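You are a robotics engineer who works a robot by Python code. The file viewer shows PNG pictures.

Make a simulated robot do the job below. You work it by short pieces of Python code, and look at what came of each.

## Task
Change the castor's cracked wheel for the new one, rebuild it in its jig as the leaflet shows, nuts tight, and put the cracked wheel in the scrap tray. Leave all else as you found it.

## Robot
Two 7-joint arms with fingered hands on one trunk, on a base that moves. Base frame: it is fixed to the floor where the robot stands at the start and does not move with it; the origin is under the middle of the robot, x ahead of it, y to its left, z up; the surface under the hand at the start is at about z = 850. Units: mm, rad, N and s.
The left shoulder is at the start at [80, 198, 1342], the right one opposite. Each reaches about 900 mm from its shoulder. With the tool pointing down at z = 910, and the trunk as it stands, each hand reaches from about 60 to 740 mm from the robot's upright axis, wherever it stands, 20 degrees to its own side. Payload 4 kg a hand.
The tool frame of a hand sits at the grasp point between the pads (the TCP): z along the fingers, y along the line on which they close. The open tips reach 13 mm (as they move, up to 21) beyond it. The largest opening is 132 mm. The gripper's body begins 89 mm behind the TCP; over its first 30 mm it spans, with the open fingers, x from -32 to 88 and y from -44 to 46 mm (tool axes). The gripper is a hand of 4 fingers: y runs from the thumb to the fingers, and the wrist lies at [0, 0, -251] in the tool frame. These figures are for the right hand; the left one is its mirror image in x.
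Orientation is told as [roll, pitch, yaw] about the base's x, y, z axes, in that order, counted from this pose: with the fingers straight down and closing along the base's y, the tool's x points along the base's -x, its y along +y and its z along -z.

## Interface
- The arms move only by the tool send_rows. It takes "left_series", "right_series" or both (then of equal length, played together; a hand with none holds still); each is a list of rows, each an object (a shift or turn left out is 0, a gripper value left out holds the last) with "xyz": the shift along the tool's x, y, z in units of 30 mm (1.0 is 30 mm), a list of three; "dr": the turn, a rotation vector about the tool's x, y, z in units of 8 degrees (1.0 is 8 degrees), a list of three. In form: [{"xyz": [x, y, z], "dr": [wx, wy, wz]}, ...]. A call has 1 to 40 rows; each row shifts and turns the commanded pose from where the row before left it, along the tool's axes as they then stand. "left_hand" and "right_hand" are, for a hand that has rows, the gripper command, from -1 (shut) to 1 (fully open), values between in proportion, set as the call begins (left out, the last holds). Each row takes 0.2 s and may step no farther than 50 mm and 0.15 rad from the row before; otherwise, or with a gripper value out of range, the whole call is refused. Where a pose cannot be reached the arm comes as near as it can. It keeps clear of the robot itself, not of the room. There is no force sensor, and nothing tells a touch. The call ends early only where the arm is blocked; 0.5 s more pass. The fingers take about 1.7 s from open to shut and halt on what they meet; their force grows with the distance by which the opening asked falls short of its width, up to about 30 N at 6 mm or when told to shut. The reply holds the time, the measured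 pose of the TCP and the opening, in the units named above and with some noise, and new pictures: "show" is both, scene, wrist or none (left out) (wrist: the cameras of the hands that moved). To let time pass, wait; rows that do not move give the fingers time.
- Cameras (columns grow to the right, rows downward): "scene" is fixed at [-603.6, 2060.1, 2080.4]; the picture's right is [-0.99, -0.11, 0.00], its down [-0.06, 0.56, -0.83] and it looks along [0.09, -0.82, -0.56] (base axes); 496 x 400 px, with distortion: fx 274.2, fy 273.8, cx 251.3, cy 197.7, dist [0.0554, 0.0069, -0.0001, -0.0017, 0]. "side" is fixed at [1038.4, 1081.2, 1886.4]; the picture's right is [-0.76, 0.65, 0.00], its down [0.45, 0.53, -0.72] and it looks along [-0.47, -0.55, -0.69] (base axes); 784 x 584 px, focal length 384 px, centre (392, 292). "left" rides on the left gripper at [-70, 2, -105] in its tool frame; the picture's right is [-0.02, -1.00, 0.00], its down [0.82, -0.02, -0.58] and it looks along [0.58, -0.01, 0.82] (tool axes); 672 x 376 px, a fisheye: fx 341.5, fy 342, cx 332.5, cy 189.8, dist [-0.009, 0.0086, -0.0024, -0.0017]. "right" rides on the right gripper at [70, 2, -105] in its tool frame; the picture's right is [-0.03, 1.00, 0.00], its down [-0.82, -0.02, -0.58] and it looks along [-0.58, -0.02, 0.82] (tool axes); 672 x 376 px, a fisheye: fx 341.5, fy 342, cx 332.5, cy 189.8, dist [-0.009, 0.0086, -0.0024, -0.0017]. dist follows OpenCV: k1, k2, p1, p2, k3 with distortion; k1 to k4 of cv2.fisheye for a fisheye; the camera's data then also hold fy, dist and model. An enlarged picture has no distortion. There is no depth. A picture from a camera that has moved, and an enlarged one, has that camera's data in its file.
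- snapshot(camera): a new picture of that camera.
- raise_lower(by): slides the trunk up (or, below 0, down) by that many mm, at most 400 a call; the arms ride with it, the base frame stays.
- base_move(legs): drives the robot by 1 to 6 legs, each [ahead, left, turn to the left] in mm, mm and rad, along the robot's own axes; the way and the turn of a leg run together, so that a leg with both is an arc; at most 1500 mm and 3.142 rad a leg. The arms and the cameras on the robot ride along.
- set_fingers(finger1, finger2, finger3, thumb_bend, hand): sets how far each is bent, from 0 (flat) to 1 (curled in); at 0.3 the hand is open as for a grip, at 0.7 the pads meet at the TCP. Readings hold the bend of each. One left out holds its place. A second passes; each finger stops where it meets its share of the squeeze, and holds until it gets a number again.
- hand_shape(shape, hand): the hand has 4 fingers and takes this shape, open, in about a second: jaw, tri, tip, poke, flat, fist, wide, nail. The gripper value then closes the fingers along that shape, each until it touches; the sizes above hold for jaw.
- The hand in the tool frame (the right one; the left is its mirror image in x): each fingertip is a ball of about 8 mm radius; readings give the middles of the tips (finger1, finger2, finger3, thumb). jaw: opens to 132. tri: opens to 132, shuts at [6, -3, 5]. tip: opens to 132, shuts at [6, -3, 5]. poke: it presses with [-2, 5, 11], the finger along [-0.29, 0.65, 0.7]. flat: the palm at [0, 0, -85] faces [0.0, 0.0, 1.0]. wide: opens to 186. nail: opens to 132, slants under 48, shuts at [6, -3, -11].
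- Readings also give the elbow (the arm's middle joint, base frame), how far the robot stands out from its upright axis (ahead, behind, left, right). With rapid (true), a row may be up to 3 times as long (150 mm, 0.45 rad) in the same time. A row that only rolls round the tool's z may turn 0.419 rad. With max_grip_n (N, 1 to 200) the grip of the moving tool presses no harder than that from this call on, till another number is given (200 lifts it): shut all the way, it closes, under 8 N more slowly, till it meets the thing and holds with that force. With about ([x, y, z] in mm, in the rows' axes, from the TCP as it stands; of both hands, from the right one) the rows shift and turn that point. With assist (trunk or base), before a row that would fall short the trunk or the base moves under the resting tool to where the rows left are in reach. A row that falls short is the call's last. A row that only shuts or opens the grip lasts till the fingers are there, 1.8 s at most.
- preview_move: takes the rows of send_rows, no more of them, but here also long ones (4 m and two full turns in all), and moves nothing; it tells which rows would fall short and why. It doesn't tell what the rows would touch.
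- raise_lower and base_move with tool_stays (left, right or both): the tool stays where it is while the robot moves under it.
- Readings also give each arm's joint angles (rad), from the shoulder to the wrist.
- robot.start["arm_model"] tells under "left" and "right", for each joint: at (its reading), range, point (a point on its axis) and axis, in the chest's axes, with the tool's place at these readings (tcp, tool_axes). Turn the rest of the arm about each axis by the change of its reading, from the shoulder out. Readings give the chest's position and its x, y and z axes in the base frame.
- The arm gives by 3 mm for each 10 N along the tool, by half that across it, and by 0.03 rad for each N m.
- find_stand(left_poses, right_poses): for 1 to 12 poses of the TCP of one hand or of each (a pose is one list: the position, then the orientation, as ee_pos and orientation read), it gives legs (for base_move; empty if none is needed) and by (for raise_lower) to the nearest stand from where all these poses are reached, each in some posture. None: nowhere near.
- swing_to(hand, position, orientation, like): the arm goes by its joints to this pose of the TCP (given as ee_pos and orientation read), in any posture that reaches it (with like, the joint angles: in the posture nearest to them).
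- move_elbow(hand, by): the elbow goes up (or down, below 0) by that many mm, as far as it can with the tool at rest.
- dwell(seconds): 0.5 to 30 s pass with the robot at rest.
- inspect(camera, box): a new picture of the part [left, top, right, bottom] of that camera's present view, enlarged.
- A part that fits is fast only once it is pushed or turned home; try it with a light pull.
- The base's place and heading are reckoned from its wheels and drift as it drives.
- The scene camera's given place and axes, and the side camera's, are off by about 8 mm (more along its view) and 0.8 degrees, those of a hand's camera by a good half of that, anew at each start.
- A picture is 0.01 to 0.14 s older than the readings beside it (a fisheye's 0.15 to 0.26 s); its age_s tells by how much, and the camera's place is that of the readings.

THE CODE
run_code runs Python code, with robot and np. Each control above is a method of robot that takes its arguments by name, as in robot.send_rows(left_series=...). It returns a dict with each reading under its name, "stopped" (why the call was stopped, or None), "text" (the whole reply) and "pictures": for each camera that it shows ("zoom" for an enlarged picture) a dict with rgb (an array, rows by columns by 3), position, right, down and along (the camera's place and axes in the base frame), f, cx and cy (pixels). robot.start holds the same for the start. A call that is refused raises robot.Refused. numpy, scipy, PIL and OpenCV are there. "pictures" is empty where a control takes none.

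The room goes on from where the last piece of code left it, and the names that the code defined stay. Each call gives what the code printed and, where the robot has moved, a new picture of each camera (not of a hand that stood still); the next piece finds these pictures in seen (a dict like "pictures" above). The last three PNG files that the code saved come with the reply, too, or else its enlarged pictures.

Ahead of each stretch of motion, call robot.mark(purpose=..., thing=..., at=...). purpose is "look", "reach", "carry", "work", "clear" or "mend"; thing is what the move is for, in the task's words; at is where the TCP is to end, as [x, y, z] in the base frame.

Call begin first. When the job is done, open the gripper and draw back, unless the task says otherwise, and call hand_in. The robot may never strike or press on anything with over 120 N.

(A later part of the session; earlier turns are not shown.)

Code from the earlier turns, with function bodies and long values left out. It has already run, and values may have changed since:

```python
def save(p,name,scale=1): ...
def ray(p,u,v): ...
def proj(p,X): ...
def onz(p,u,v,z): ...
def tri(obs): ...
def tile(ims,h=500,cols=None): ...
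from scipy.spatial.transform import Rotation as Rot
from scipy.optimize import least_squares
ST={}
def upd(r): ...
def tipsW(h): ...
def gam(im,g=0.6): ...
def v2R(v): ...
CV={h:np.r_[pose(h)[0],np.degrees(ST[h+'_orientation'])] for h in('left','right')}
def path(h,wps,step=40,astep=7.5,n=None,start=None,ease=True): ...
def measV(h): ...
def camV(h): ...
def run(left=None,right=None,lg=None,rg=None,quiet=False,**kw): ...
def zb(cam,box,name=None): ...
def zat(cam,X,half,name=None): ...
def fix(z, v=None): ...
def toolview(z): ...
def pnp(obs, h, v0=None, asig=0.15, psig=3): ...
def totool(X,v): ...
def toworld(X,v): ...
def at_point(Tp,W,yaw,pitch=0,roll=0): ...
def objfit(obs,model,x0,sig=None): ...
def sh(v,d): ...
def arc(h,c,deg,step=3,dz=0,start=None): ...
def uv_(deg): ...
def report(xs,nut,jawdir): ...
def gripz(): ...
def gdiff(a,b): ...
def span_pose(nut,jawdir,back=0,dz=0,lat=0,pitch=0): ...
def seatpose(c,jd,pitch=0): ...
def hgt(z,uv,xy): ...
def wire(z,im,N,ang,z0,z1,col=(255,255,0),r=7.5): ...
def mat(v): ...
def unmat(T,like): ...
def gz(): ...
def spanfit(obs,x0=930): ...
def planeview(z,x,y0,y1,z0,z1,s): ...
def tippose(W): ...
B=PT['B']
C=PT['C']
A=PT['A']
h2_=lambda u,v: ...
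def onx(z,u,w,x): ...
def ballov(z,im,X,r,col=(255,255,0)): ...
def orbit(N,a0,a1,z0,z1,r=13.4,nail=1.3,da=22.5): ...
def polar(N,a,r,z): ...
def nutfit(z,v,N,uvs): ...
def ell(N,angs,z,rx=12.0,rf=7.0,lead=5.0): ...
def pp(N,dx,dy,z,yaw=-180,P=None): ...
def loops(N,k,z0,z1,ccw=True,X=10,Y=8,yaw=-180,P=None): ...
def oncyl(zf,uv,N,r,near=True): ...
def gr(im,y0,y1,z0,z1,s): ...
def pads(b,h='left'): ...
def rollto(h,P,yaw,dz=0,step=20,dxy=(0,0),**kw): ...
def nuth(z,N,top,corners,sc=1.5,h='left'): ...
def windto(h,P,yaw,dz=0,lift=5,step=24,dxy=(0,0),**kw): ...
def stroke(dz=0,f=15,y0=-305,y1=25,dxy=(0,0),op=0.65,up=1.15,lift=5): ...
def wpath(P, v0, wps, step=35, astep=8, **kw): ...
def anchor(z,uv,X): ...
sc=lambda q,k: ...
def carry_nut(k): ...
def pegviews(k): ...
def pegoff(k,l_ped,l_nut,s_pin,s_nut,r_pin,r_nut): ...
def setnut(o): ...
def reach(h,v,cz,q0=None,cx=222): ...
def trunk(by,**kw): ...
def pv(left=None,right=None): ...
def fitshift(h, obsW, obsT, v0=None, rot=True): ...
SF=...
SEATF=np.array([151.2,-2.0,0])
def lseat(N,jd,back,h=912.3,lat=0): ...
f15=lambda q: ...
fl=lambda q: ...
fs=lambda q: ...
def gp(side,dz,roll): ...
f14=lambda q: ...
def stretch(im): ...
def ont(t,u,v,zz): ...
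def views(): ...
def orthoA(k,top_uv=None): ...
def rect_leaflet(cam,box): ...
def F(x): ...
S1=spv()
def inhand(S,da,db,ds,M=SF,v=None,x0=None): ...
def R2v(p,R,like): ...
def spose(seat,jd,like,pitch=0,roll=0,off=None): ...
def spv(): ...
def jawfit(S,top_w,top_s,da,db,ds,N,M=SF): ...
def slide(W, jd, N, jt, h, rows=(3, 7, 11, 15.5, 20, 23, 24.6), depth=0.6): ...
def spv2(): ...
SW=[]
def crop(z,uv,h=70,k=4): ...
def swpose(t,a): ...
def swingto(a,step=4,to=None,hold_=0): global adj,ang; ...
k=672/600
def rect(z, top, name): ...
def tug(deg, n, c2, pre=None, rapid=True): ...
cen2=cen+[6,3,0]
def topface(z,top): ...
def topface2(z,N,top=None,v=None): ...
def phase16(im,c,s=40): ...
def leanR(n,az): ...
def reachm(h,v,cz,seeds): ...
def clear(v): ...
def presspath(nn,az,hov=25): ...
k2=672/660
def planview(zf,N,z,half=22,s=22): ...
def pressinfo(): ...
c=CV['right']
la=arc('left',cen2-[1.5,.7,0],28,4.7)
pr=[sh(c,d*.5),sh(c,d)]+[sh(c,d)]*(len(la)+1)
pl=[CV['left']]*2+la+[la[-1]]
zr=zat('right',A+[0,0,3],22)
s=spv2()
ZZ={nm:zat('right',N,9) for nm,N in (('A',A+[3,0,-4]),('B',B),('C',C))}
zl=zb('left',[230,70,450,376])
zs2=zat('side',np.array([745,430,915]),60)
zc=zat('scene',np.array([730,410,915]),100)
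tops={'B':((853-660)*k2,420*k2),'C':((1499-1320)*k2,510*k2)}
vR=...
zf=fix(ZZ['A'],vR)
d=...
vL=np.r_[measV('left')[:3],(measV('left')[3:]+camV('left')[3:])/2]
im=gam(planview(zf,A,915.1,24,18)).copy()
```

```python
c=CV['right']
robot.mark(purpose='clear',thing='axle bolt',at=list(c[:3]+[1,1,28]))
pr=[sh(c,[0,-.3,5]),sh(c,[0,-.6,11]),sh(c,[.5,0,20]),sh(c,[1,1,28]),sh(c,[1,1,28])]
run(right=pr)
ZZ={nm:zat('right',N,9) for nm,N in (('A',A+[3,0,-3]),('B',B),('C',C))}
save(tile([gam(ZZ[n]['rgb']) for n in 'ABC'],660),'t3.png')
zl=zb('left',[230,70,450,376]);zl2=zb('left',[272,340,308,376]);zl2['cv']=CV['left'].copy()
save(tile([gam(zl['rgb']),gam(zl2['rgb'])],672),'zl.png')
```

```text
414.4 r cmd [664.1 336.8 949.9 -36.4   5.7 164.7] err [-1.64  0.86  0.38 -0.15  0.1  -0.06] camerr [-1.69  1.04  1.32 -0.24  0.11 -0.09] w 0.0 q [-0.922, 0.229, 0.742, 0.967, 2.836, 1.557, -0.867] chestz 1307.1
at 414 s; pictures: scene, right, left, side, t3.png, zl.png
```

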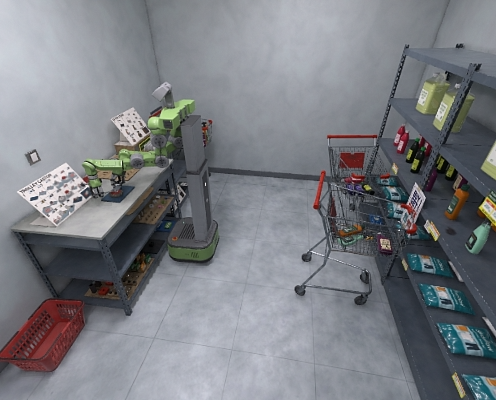

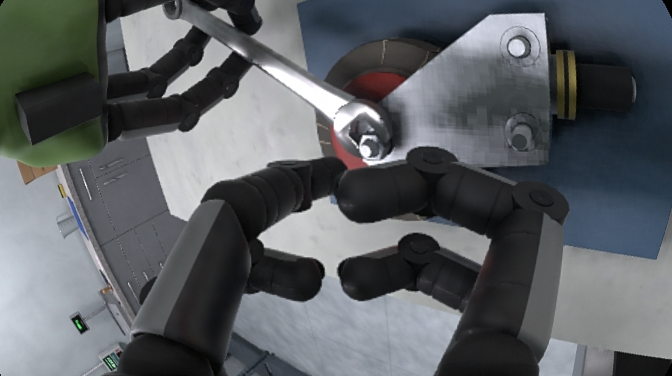

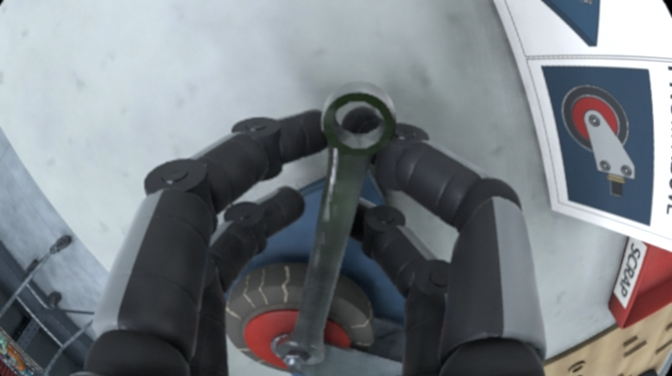

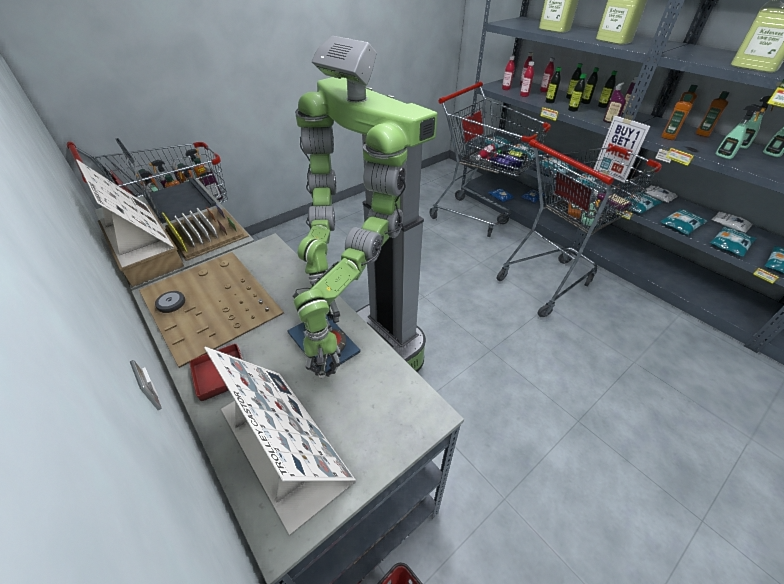

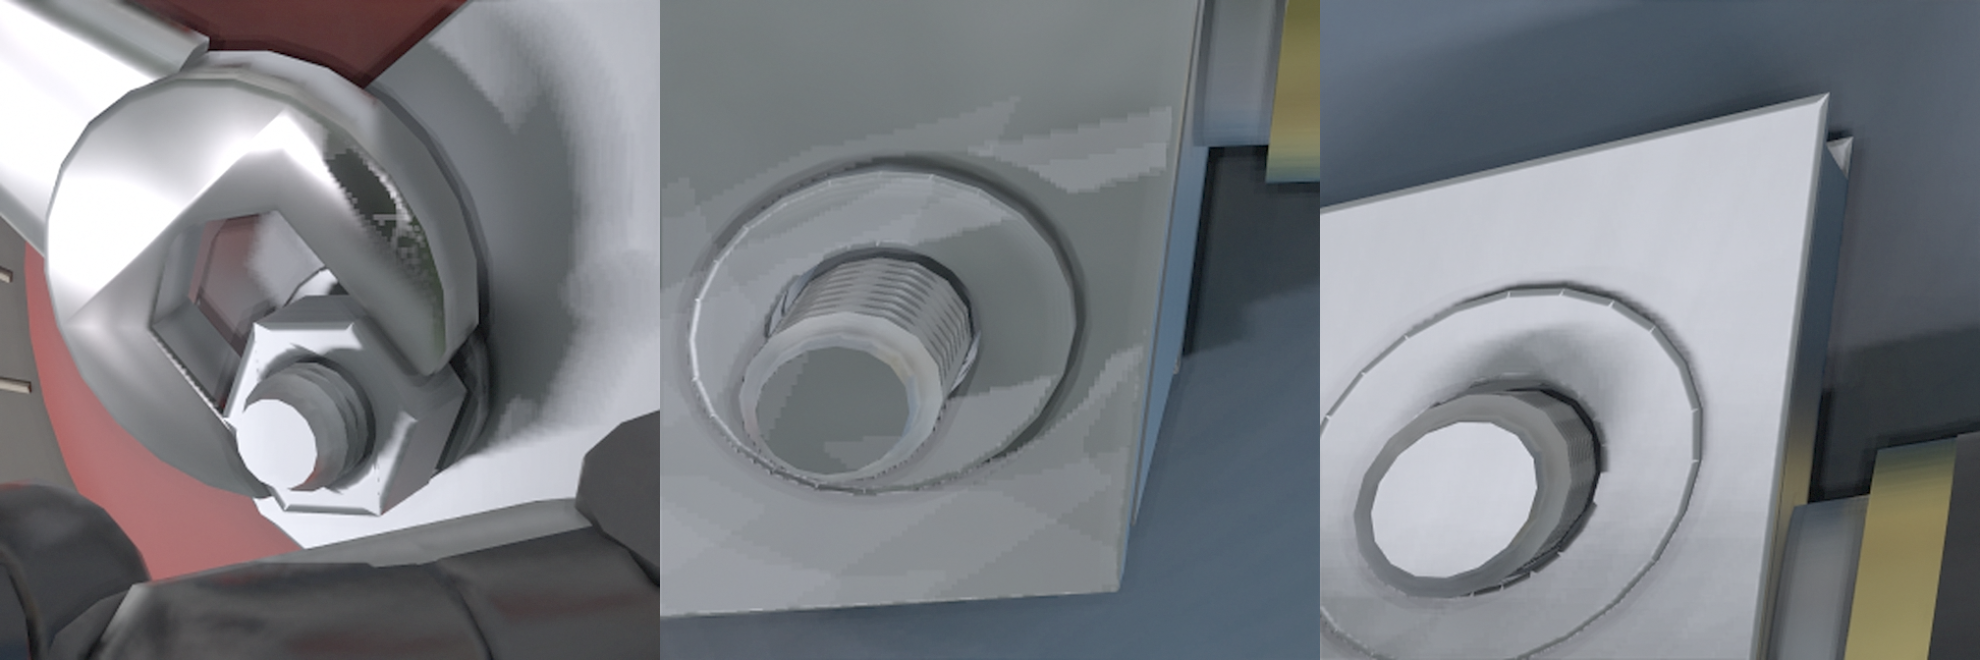

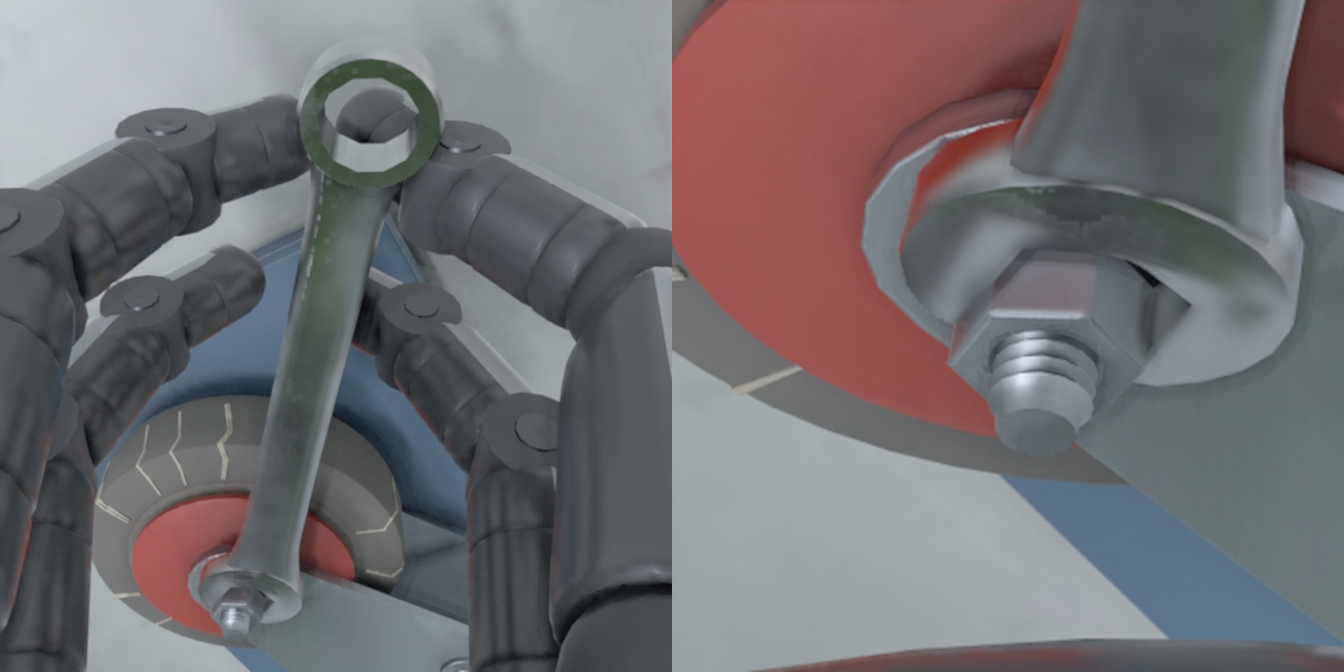

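```python
tops={'A':(276*k2,443*k2),'B':((833-660)*k2,410*k2),'C':((1454-1320)*k2,500*k2)}
vR=pnp([(ZZ[n],{n:tops[n]}) for n in 'ABC'],'right')
zf=fix(ZZ['A'],vR);d=ray(zf,*tops['A']);o=A-zf['position'];zf['position']=zf['position']+o-d*(o@d)
print('A',phase16(topface2(zf,A,tops['A']),(240,240)),'left',phase16(topface2(fix(zl2,zl2['cv']),A,(1036-672,431)),(240,240)))
def nutpose(zf,N,cs,z0=915):
    def F(x):
        E=[]
        P=np.array([proj(zf,[N[0]+7.5*np.cos(a),N[1]+7.5*np.sin(a),x[0]]) for a in np.radians(x[1]+60*np.arange(6))])
        for q in cs:
            e=P-np.array(q);E+=list(e[np.argmin(np.linalg.norm(e,axis=1))])
        return E
    b=min((least_squares(F,[z0,a0]) for a0 in (0,15,30,45)),key=lambda s:s.cost);return b.x[0].round(2),(b.x[1]%60).round(1),np.abs(b.fun).max().round(1)
print(nutpose(zf,A,[np.array(q)*k2 for q in ((254,322),(354,323),(417,420),(382,513),(281,510),(223,419))]))
save(np.hstack([rect(SW[4][1][1],((903-600)*k,513*k),'84 slow'),rect(zl2,(1036-672,431),'now')]),'t.png')
```

```text
pnp [662.73 338.46 949.93 -36.55   5.85 164.5 ] d [-1.41  1.62  0.01 -0.15  0.11 -0.23] res 0.09
A (np.float64(0.41), np.float64(10.7), array([238., 239.])) left (np.float64(0.29), np.float64(8.0), array([236., 243.]))
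(np.float64(915.05), np.float64(30.0), np.float64(3.6))
at 414 s; pictures: t.png
```

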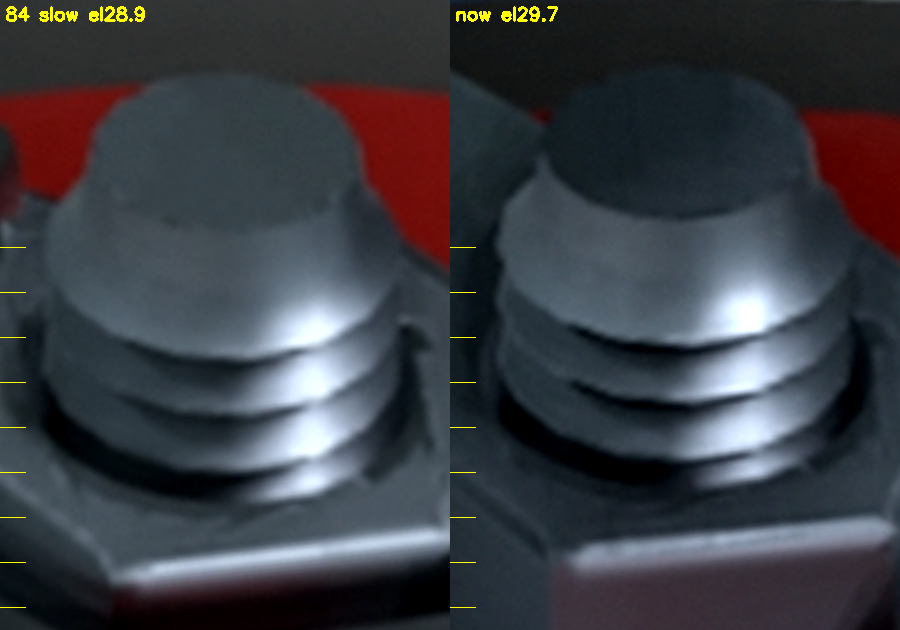

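```python
c=CV['left'];R=v2R(c);d=R@np.array([0,-7.5,0]);d[2]=0
robot.mark(purpose='mend',thing='spanner',at=list(c[:3]+d))
run(left=[sh(c,d*.3),sh(c,d*.65),sh(c,d),sh(c,d)],max_grip_n=14)
upd(robot.set_fingers(finger1=.6,thumb_bend=.6,hand='left'));print(ST['left_fingertips'])
zl=zb('left',[230,70,450,376]);zr=zb('right',[140,0,420,200]);zs2=zat('side',np.array([745,430,915]),60);zc=zat('scene',np.array([730,410,915]),100)
save(tile([gam(zl['rgb']),gam(zr['rgb'])],672),'zl.png');save(tile([gam(zs2['rgb']),gam(zc['rgb'])],584),'t.png')
```

```text
415.7 l cmd [756.1 436.  913.9   1.9  -5.7  57.2] err [-2.76 -2.96 -1.79 -0.04 -0.01  0.51] camerr [-2.6  -3.87 -1.93  0.   -0.04  0.53] w 1.6 q [0.44, 0.066, 1.386, 0.271, 0.597, -2.03, 2.81] chestz 1307.1
[[-18.7, 21.2, 5.2], [18.3, 14.9, 6.7], [18.0, -8.4, 4.8], [-15.6, -25.2, 7.7]]
at 417 s; pictures: scene, left, side, zl.png, t.png
```

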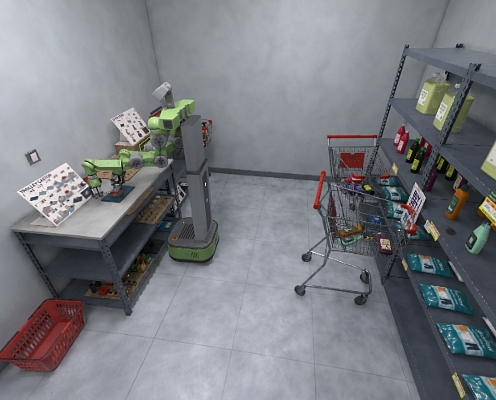

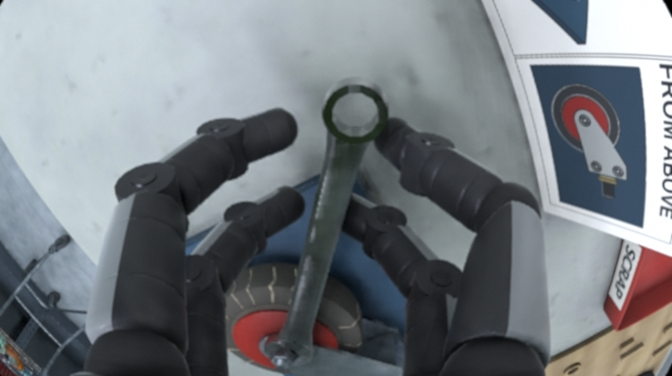

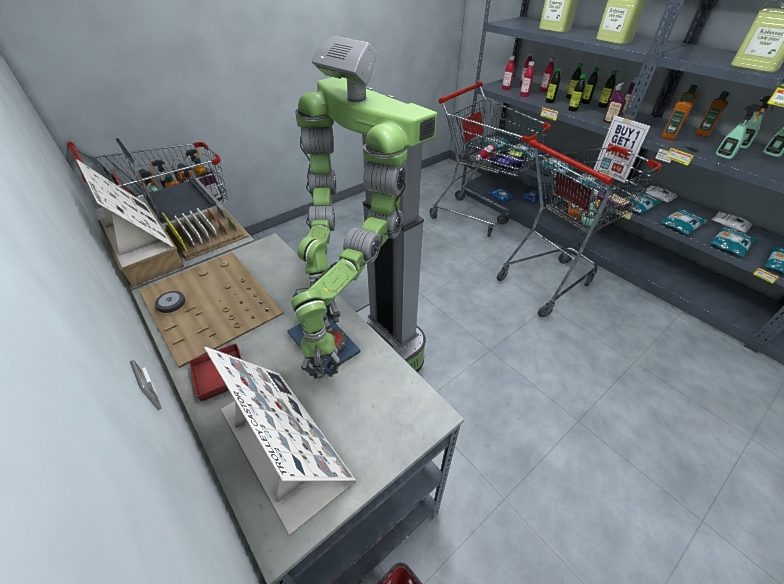

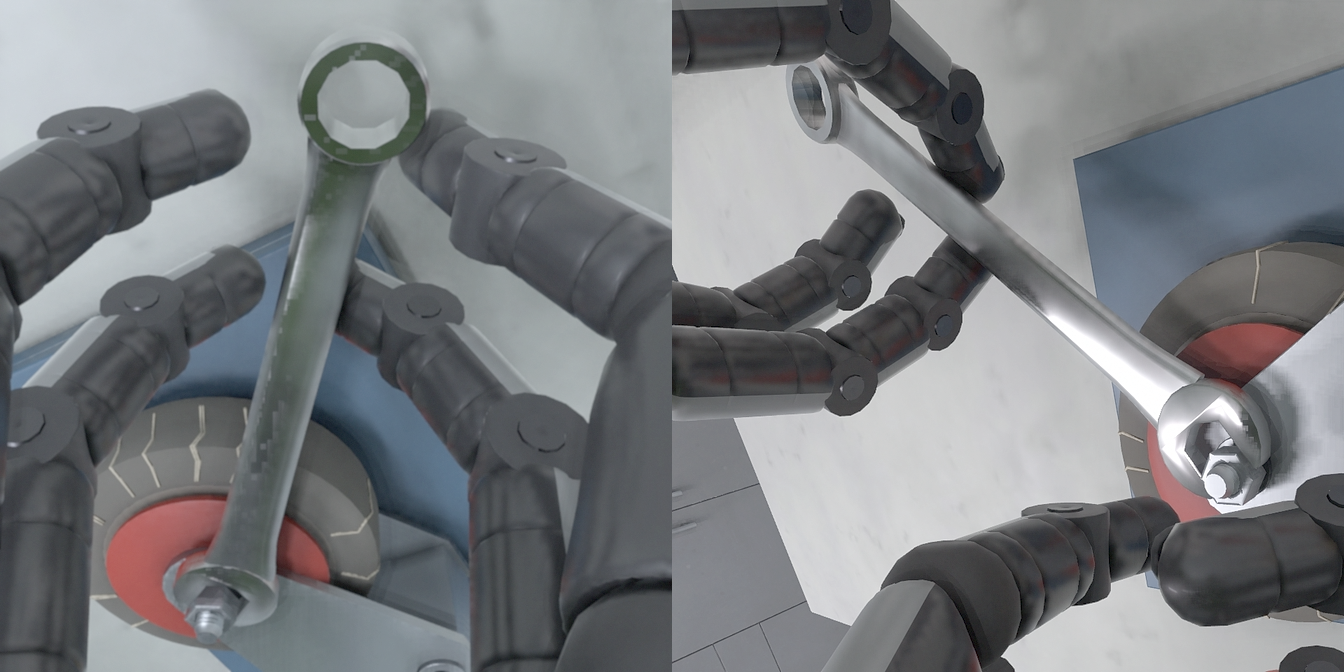

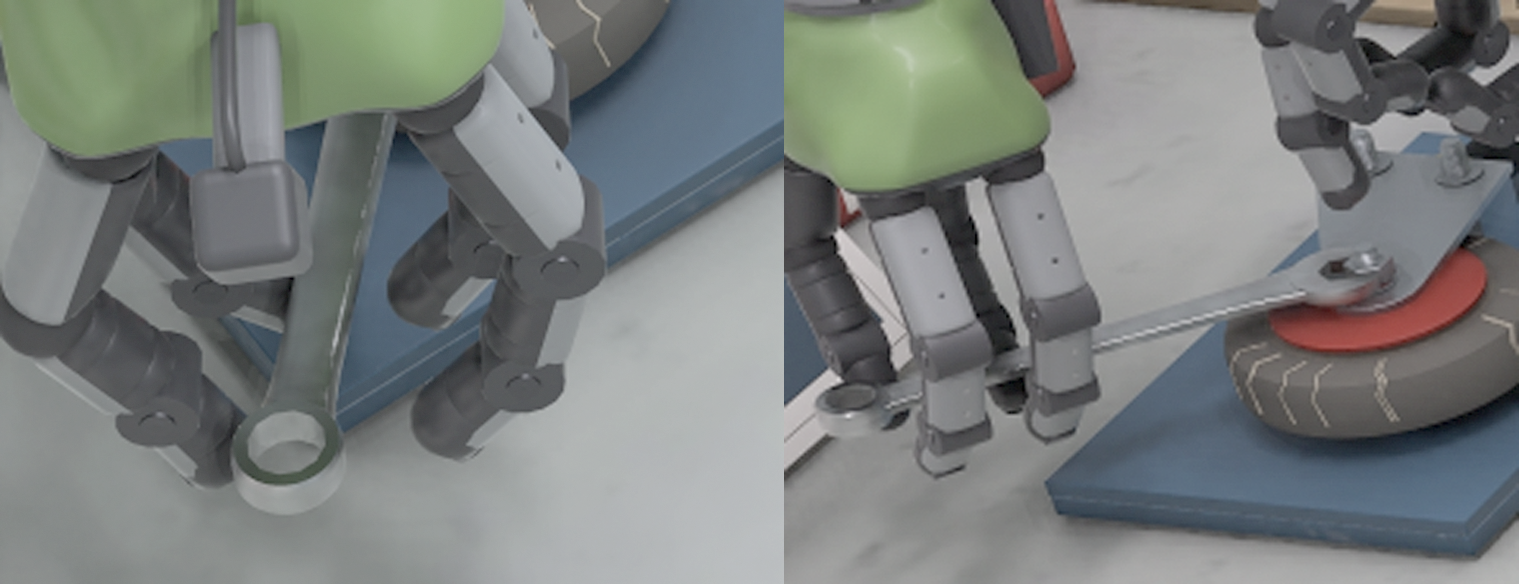

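```python
za=zat('right',A+[10,6,-5],17);zb2=zb('right',[170,0,230,50]);zl1=zb('left',[310,65,400,155])
save(tile([gam(za['rgb']),gam(zb2['rgb']),gam(zl1['rgb'])],660),'t3.png');print(za['rgb'].shape,zb2['rgb'].shape)
```

```text
(672, 672, 3) (672, 672, 3)
at 417 s; pictures: t3.png
```

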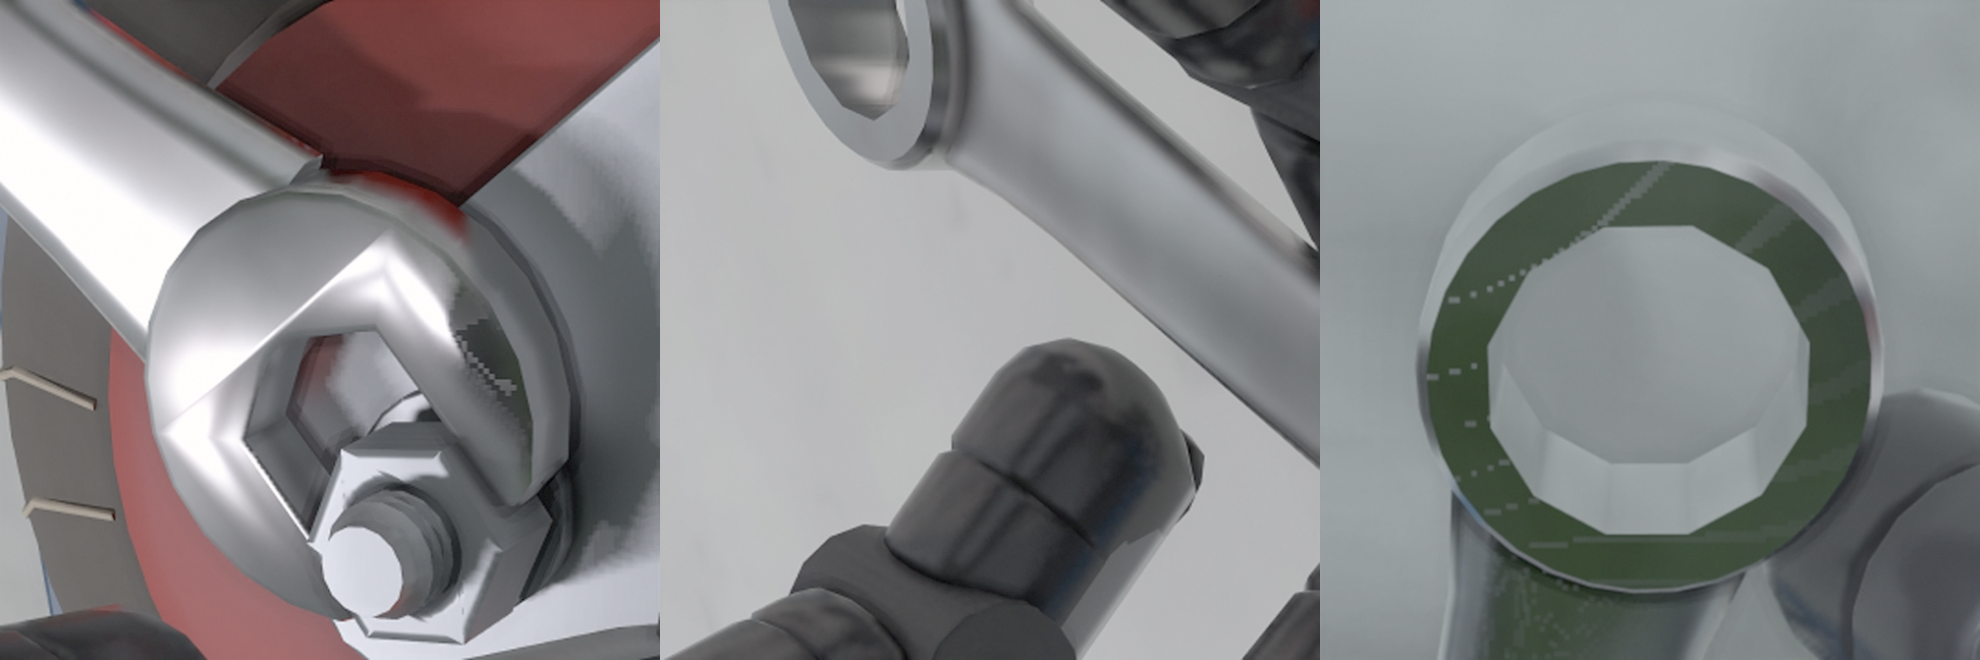

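```python
vL=np.r_[measV('left')[:3],(measV('left')[3:]+camV('left')[3:])/2]
zaf=fix(za,vR);d=ray(zaf,362*k2,571*k2);o=A-zaf['position'];sft=o-d*(o@d);print(sft);vR2=vR.copy();vR2[:3]+=sft
vL=fitshift('left',[(zl,(209,632),A)],[(fix(zs2),(446,425),ST['left_fingertips'][0]),(fix(zs2),(420,290),ST['left_fingertips'][1]),(fix(zr,vR2),(868-672,218),ST['left_fingertips'][0])],v0=vL)
x=objfit([(fix(za,vR2),{'tipA':(518*k2,503*k2),'cA':(376*k2,330*k2),'cB':(245*k2,442*k2)}),(fix(zr,vR2),{'ring':(140,100)}),(fix(zl1,vL),{'ring':((1648-1320)*k2,378*k2)}),(fix(zs2),{'ring':(289,443)})],SF,[775,452,925,0,5,227])
Rs=Rot.from_euler('xyz',x[3:],degrees=True).as_matrix();print('seat',x[:3]+Rs@SEATF,'ring T',totool(x[:3],vL),'dir T',v2R(vL).T@Rs[:,0])
print('ring tri',tri([(fix(zl1,vL),(1648-1320)*k2,378*k2),(fix(zs2),289,443),(fix(zr,vR2),140,100)]))
```

```text
[0.21 0.22 0.07]
fit [754.89 433.62 913.72   1.79  -5.41  57.24] d [-1.17 -2.34 -0.17 -0.08  0.25  0.05] res 2.7
obj [777.73 452.25 917.32  -1.32   2.32 227.06] res 6.6
seat [673.34 343.02 911.23] ring T [-28.24  -9.09  -1.23] dir T [ 0.98  0.18 -0.05]
ring tri (array([777.84, 451.89, 921.71]), [np.float64(1.9323122752348731), np.float64(1.2730912609551257), np.float64(0.7796867294150522)])
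at 417 s; pictures: none, as the robot has not moved
```

```python
t=toolview(zl1)
for zz in (-10,-7,-4): print(zz,ont(t,(1648-1320)*k2,378*k2,zz),np.linalg.norm(ont(t,(1418-1320)*k2,370*k2,zz+1.5)-ont(t,(1884-1320)*k2,370*k2,zz+1.5)))
c=CV['right'];now=toworld([0,.6,5.9],vR2);tgt=np.array([684.3,350.0,922.9]);d=tgt-now;print(d)
pr=[sh(c,d*[.45,.45,.1]),sh(c,d*[.9,.9,.35]),sh(c,d*[1,1,.7]),sh(c,d),sh(c,d+[0,0,-4]),sh(c,d+[0,0,-4])]
robot.mark(purpose='mend',thing='spanner',at=list(pr[-1][:3]))
E0=measV('right')-c
run(right=pr);pressinfo()
zl=zb('left',[230,70,450,376]);zr=zb('right',[140,0,420,200])
save(tile([gam(zl['rgb']),gam(zr['rgb'])],672),'zl.png')
```

```text
-10 [-31.44 -10.44 -10.  ] 21.00150111617683
-7 [-30.19 -10.68  -7.  ] 21.639801557678187
-4 [-28.94 -10.93  -4.  ] 22.27810199917954
[ 20.05   8.54 -22.03]
418.8 r cmd [684.2 345.4 923.9 -36.4   5.7 164.7] err [-2.89  0.02  2.81 -0.15  0.1  -0.06] camerr [-2.54 -0.25  2.51 -0.2   0.2  -0.14] w 0.0 q [-0.902, 0.353, 0.532, 0.993, 2.878, 1.485, -0.867] chestz 1307.1
 defl [-1.4 -0.7  2.4  0.   0.   0. ] force [-8. -0.  9.] thumb [0.2, 0.1, 6.2] meas z 926.7
at 419 s; pictures: scene, right, side, zl.png
```

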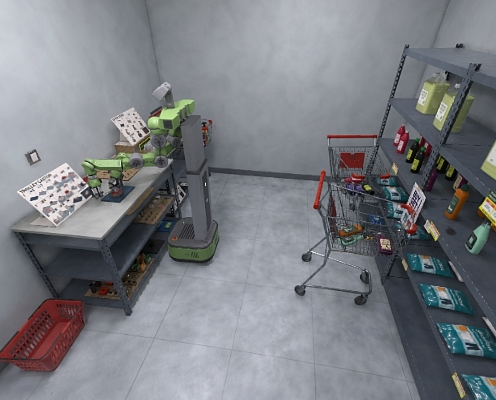

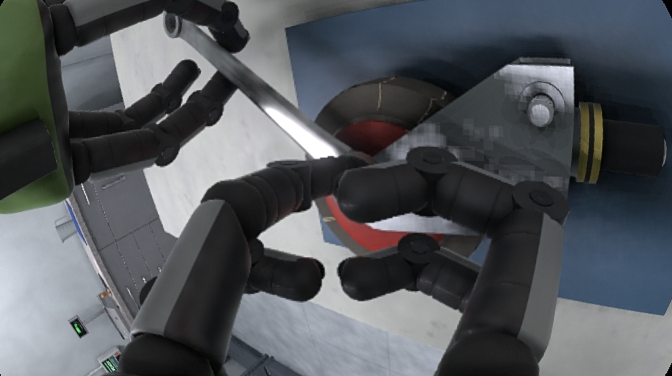

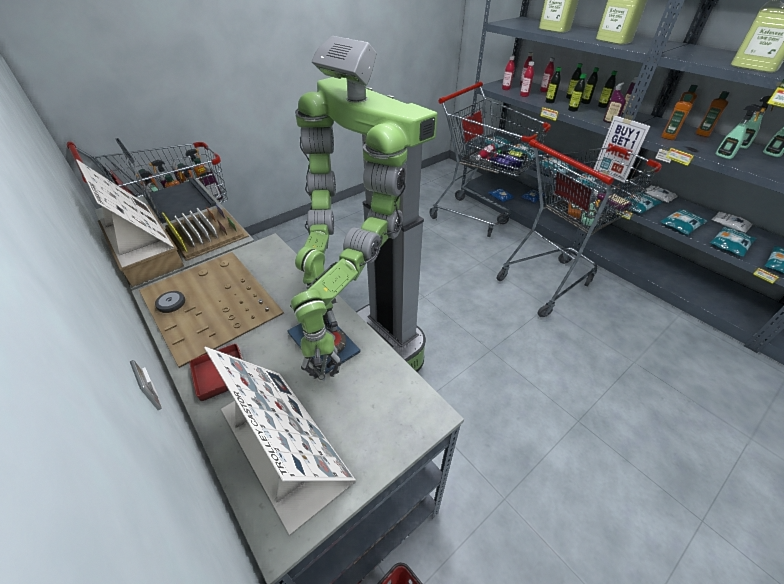

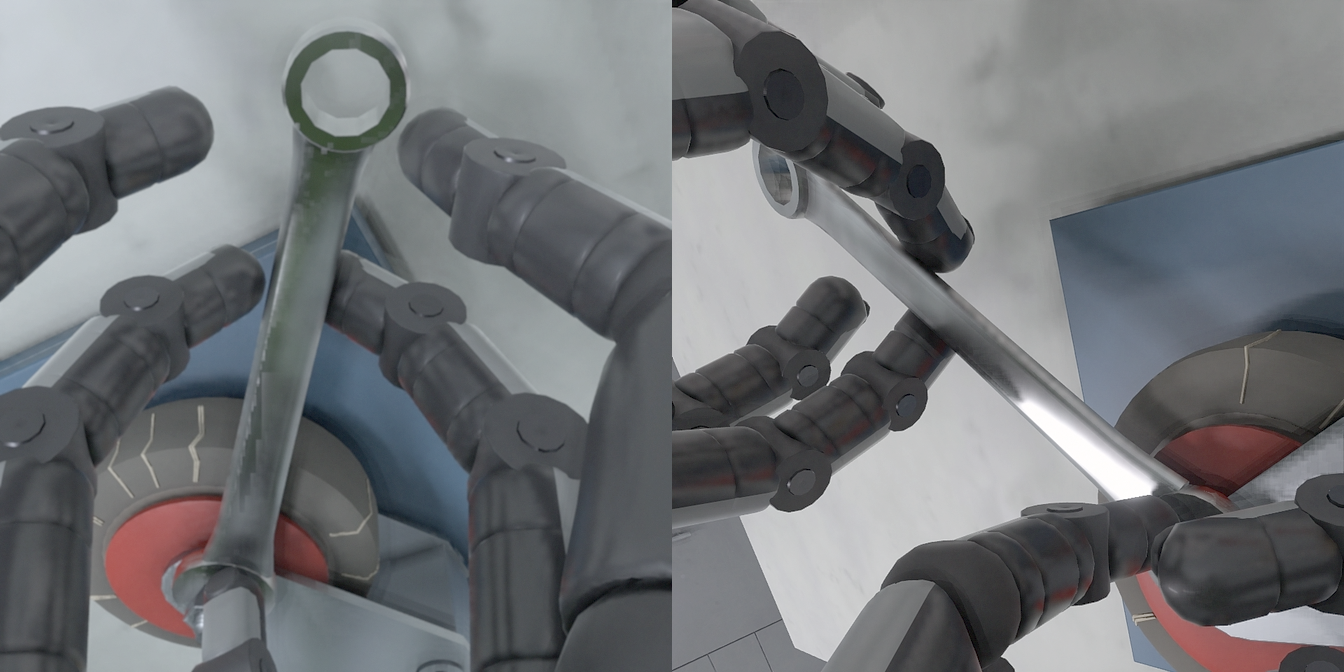

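```python
def ringfit(box=(290,55,400,165),show=True):
    z=zb('left',list(box));return z
zl1=ringfit();zs2=zat('side',np.array([765,445,912]),30);zr=zb('right',[140,0,260,120])
save(tile([gam(zl1['rgb']),gam(zs2['rgb']),gam(zr['rgb'])],600),'t3.png');print(ST['left_fingertips'])
```

```text
[[-17.8, 24.6, 5.4], [18.3, 14.9, 6.7], [18.1, -8.0, 5.6], [-15.6, -25.2, 7.7]]
at 419 s; pictures: none, as the robot has not moved
```

```python
save(tile([gam(zl1['rgb']),gam(zs2['rgb']),gam(zr['rgb'])],584),'t4.png');print([z_['rgb'].shape for z_ in (zl1,zs2,zr)])
```

```text
[(672, 672, 3), (584, 784, 3), (672, 672, 3)]
at 419 s; pictures: t4.png
```

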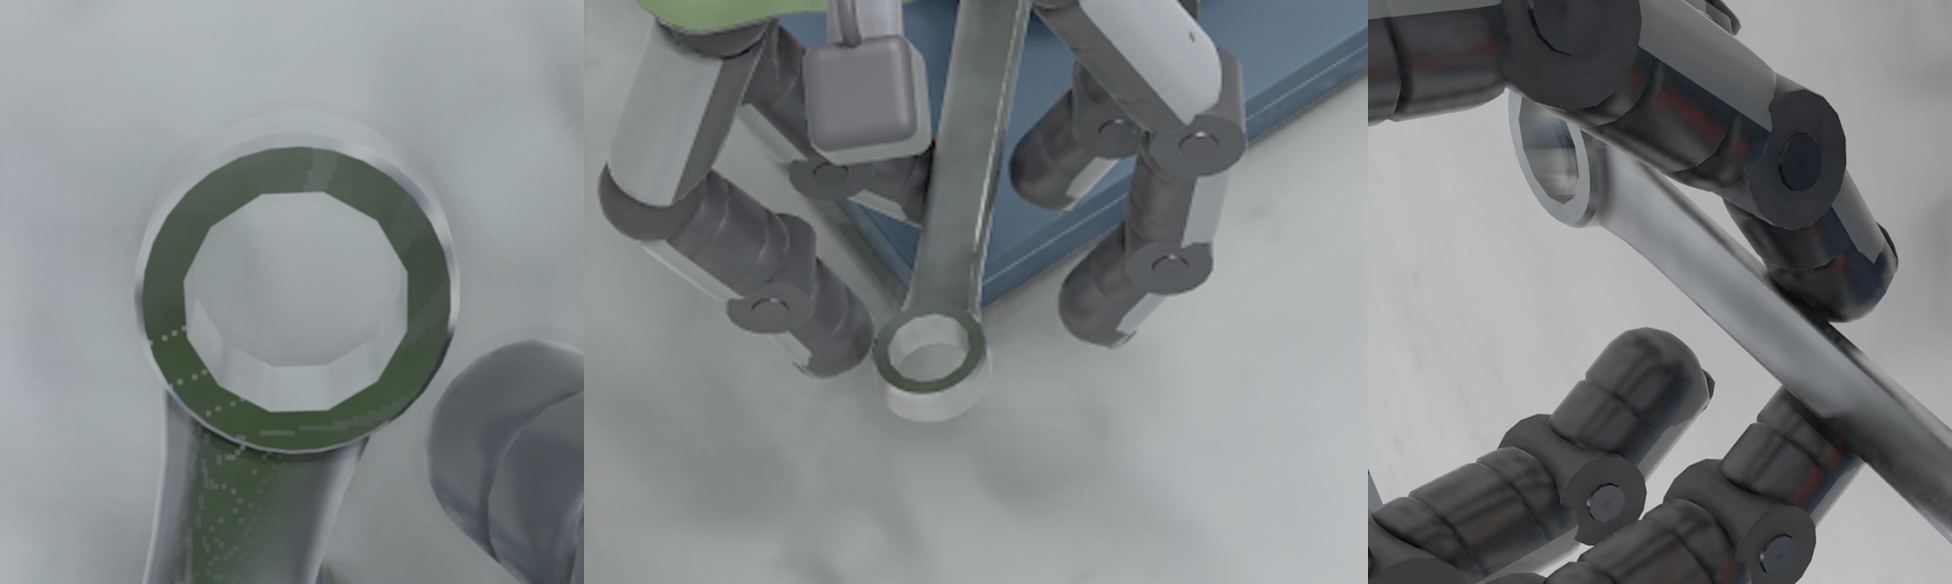

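```python
k3=672/584
t=toolview(S1[0]);print('cal',[(zz,np.linalg.norm(ont(t,97,335,zz)-ont(t,486,335,zz)).round(2)) for zz in (2,4)])
t=toolview(zl1)
for zz in (-8,-5,-2): print(zz,ont(t,297*k3,301*k3,zz).round(1),np.linalg.norm(ont(t,136*k3,290*k3,zz+2)-ont(t,460*k3,290*k3,zz+2)).round(2))
vRn=np.r_[measV('right')[:3]+(vR2[:3]-(c[:3]+E0[:3])),vR2[3:]];zrf=fix(zr,vRn)
f1=toworld(ST['left_fingertips'][0],vL);zrf=dict(zrf);d=ray(zrf,(1648-1368)*k3,378*k3);o=f1-zrf['position'];sft=o-d*(o@d);zrf['position']=zrf['position']+sft;print('sft',sft)
X,e=tri([(fix(zl1,vL),297*k3,301*k3),(zrf,(1548-1368)*k3,157*k3)]);print(X,e,totool(X,vL))
```

```text
cal [(2, np.float64(21.17)), (4, np.float64(21.56))]
-8 [-32.5  -7.7  -8. ] 20.47
-5 [-31.3  -7.8  -5. ] 21.08
-2 [-30.1  -8.   -2. ] 21.69
sft [0.25 0.02 0.07]
[776.54 454.73 918.55] [np.float64(1.333940555286834), np.float64(1.3339405552869794)] [-29.79  -6.72  -2.24]
at 419 s; pictures: none, as the robot has not moved
```

```python
c=CV['left'];off=vL[:3]-c[:3];RW=toworld([-29.7,-7.5,0.8],vL);print(RW,off)
RW[2]=913.0
g=at_point([-18,0,5.5],RW-off,47.0,-12.5,0);print(g)
p=path('left',[g],n=4)
run(left=p+[g]);upd(robot.set_fingers(finger2=.68,finger3=.68,hand='left'));print(ST['left_fingertips'])
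zl1=zb('left',[260,70,390,200]);zs2=zat('side',np.array([765,445,912]),30);zr=zb('right',[130,0,250,120])
save(tile([gam(zl1['rgb']),gam(zs2['rgb']),gam(zr['rgb'])],584),'t4.png')
```

```text
[777.23 454.52 915.49] [-1.17 -2.34 -0.17]
[765.59 443.14 914.65   0.   -12.5   47.  ]
420.3 l cmd [765.6 443.1 914.6   0.  -12.5  47. ] err [-1.39 -2.44 -0.65  0.06 -0.05  0.21] camerr [-2.98 -1.68 -0.71  0.14 -0.25  0.34] w 35.2 q [0.443, -0.065, 1.408, 0.426, 0.525, -1.901, 2.559] chestz 1307.1
[[-17.8, 24.6, 5.4], [18.0, 10.9, 5.1], [18.0, -9.6, 6.2], [-15.6, -25.2, 7.7]]
at 422 s; pictures: scene, left, side, t4.png
```

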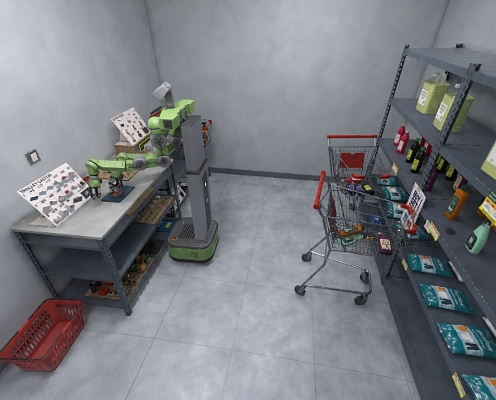

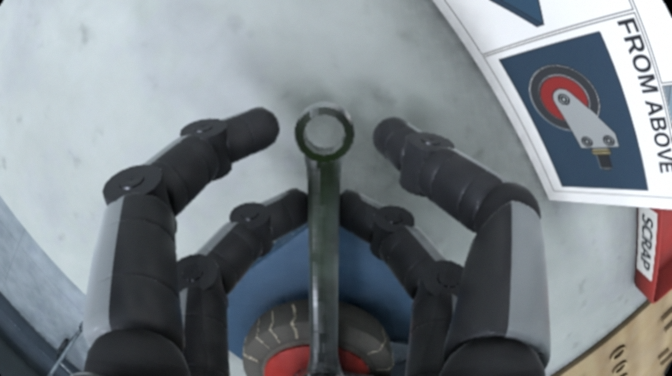

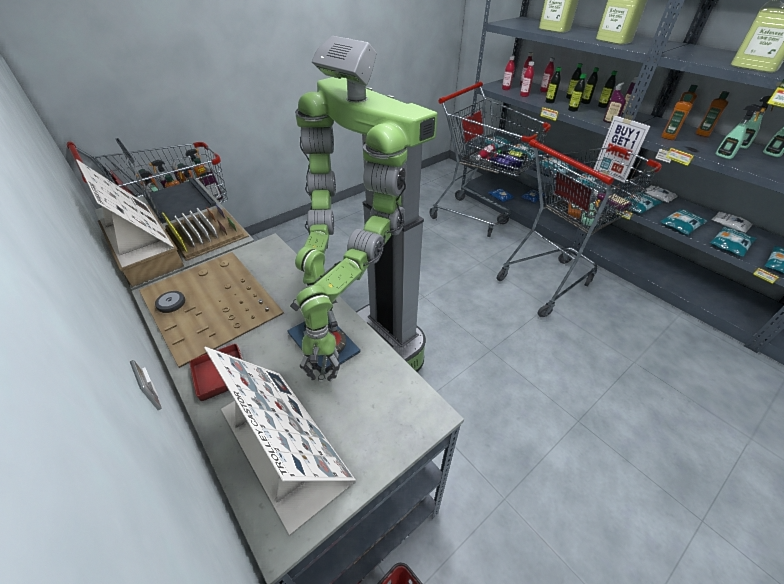

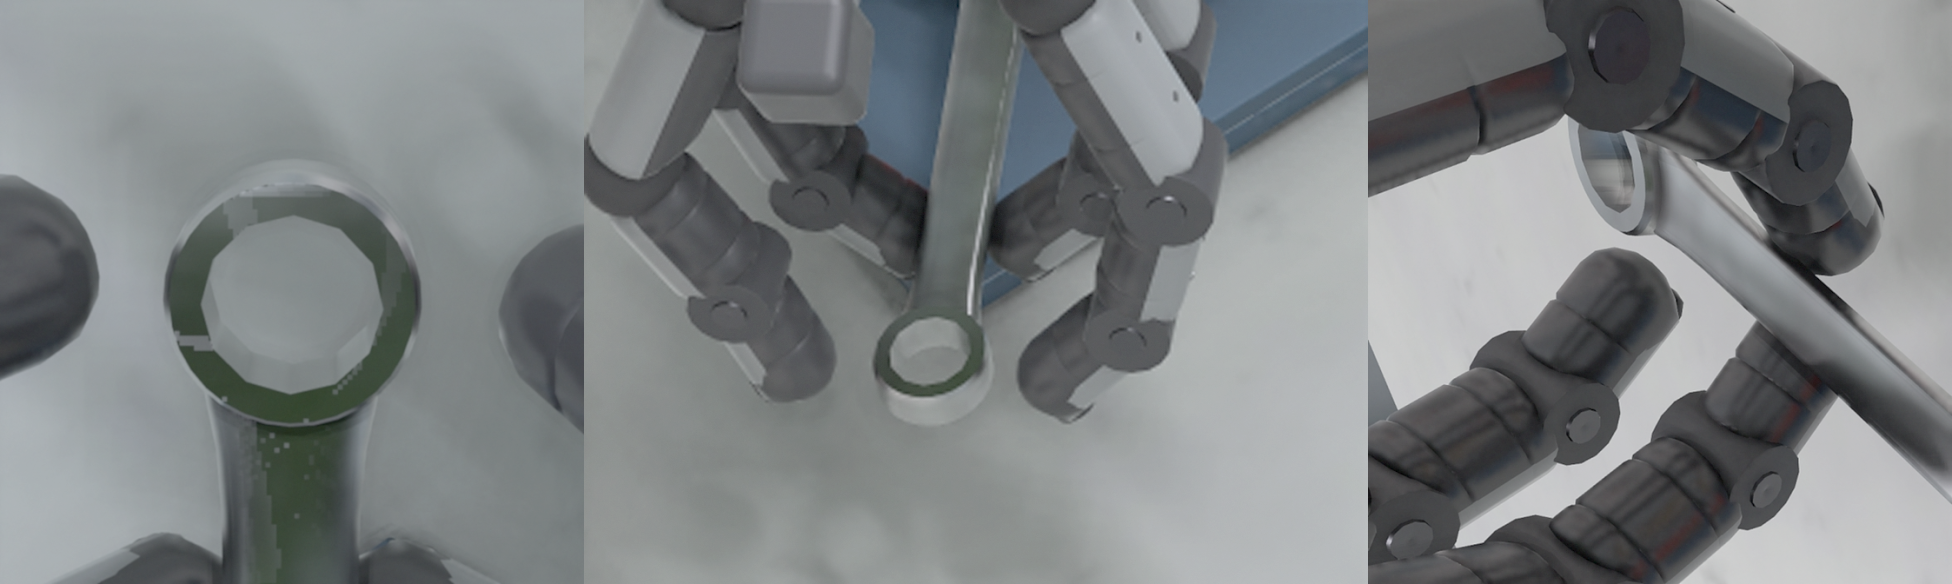

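```python
t=toolview(zl1)
for zz in (-2,1,4): print(zz,ont(t,292*k3,304*k3,zz).round(1),np.linalg.norm(ont(t,163*k3,298*k3,zz+2)-ont(t,421*k3,298*k3,zz+2)).round(2))
vL=np.r_[CV['left'][:3]+off,(measV('left')[3:]+camV('left')[3:])/2];zrf=fix(zr,vRn)
f1=toworld(ST['left_fingertips'][0],vL);d=ray(zrf,(1618-1368)*k3,300*k3);o=f1-zrf['position'];sft=o-d*(o@d);zrf['position']=zrf['position']+sft;print('sft',sft)
X,e=tri([(fix(zl1,vL),292*k3,304*k3),(zrf,(1607-1368)*k3,165*k3)]);print(X,e,totool(X,vL))
```

```text
-2 [-20.2  -0.8  -2. ] 20.95
1 [-18.7  -0.8   1. ] 21.54
4 [-17.3  -0.7   4. ] 22.12
sft [ 0.11 -0.49 -0.92]
[776.41 453.85 916.05] [np.float64(0.8976612226281233), np.float64(0.8976612226279104)] [-17.63   0.05   2.34]
at 422 s; pictures: none, as the robot has not moved
```

```python
upd(robot.set_fingers(finger1=.72,thumb_bend=.655,hand='left'));print(ST['left_fingertips'])
c=CV['left'];g=at_point([-18,0,5.7],toworld([-18,0,5.7],c),c[5],-5.0,0)
upd(robot.set_fingers(finger2=.63,finger3=.63,hand='left'));print(ST['left_fingertips'])
run(left=path('left',[g],n=3))
upd(robot.set_fingers(finger2=.72,finger3=.68,hand='left'));print(ST['time_s'],ST['left_fingertips'])
zl1=zb('left',[260,70,390,260]);zs2=zat('side',np.array([765,445,912]),30);zr=zb('right',[130,0,250,120])
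save(tile([gam(zl1['rgb']),gam(zs2['rgb']),gam(zr['rgb'])],584),'t4.png')
```

```text
[[-18.7, 14.1, 5.2], [18.0, 10.9, 5.1], [17.9, -10.9, 6.3], [-19.0, -16.6, 5.4]]
[[-17.9, 14.1, 5.8], [18.4, 19.4, 4.9], [18.1, -18.8, 5.5], [-19.3, -17.1, 3.8]]
424.9 l cmd [765.9 443.4 917.1   0.   -5.   47. ] err [-1.75 -1.22 -1.49 -0.11 -0.1   0.21] camerr [-0.4  -1.84 -1.02 -0.13 -0.23  0.17] w 15.5 q [0.469, 0.119, 1.339, 0.272, 0.641, -2.016, 2.592] chestz 1307.1
426.1 [[-18.3, 13.5, 5.6], [18.2, 10.6, 5.1], [18.1, -15.0, 6.4], [-19.5, -19.1, 6.5]]
at 426 s; pictures: scene, left, side, t4.png
```

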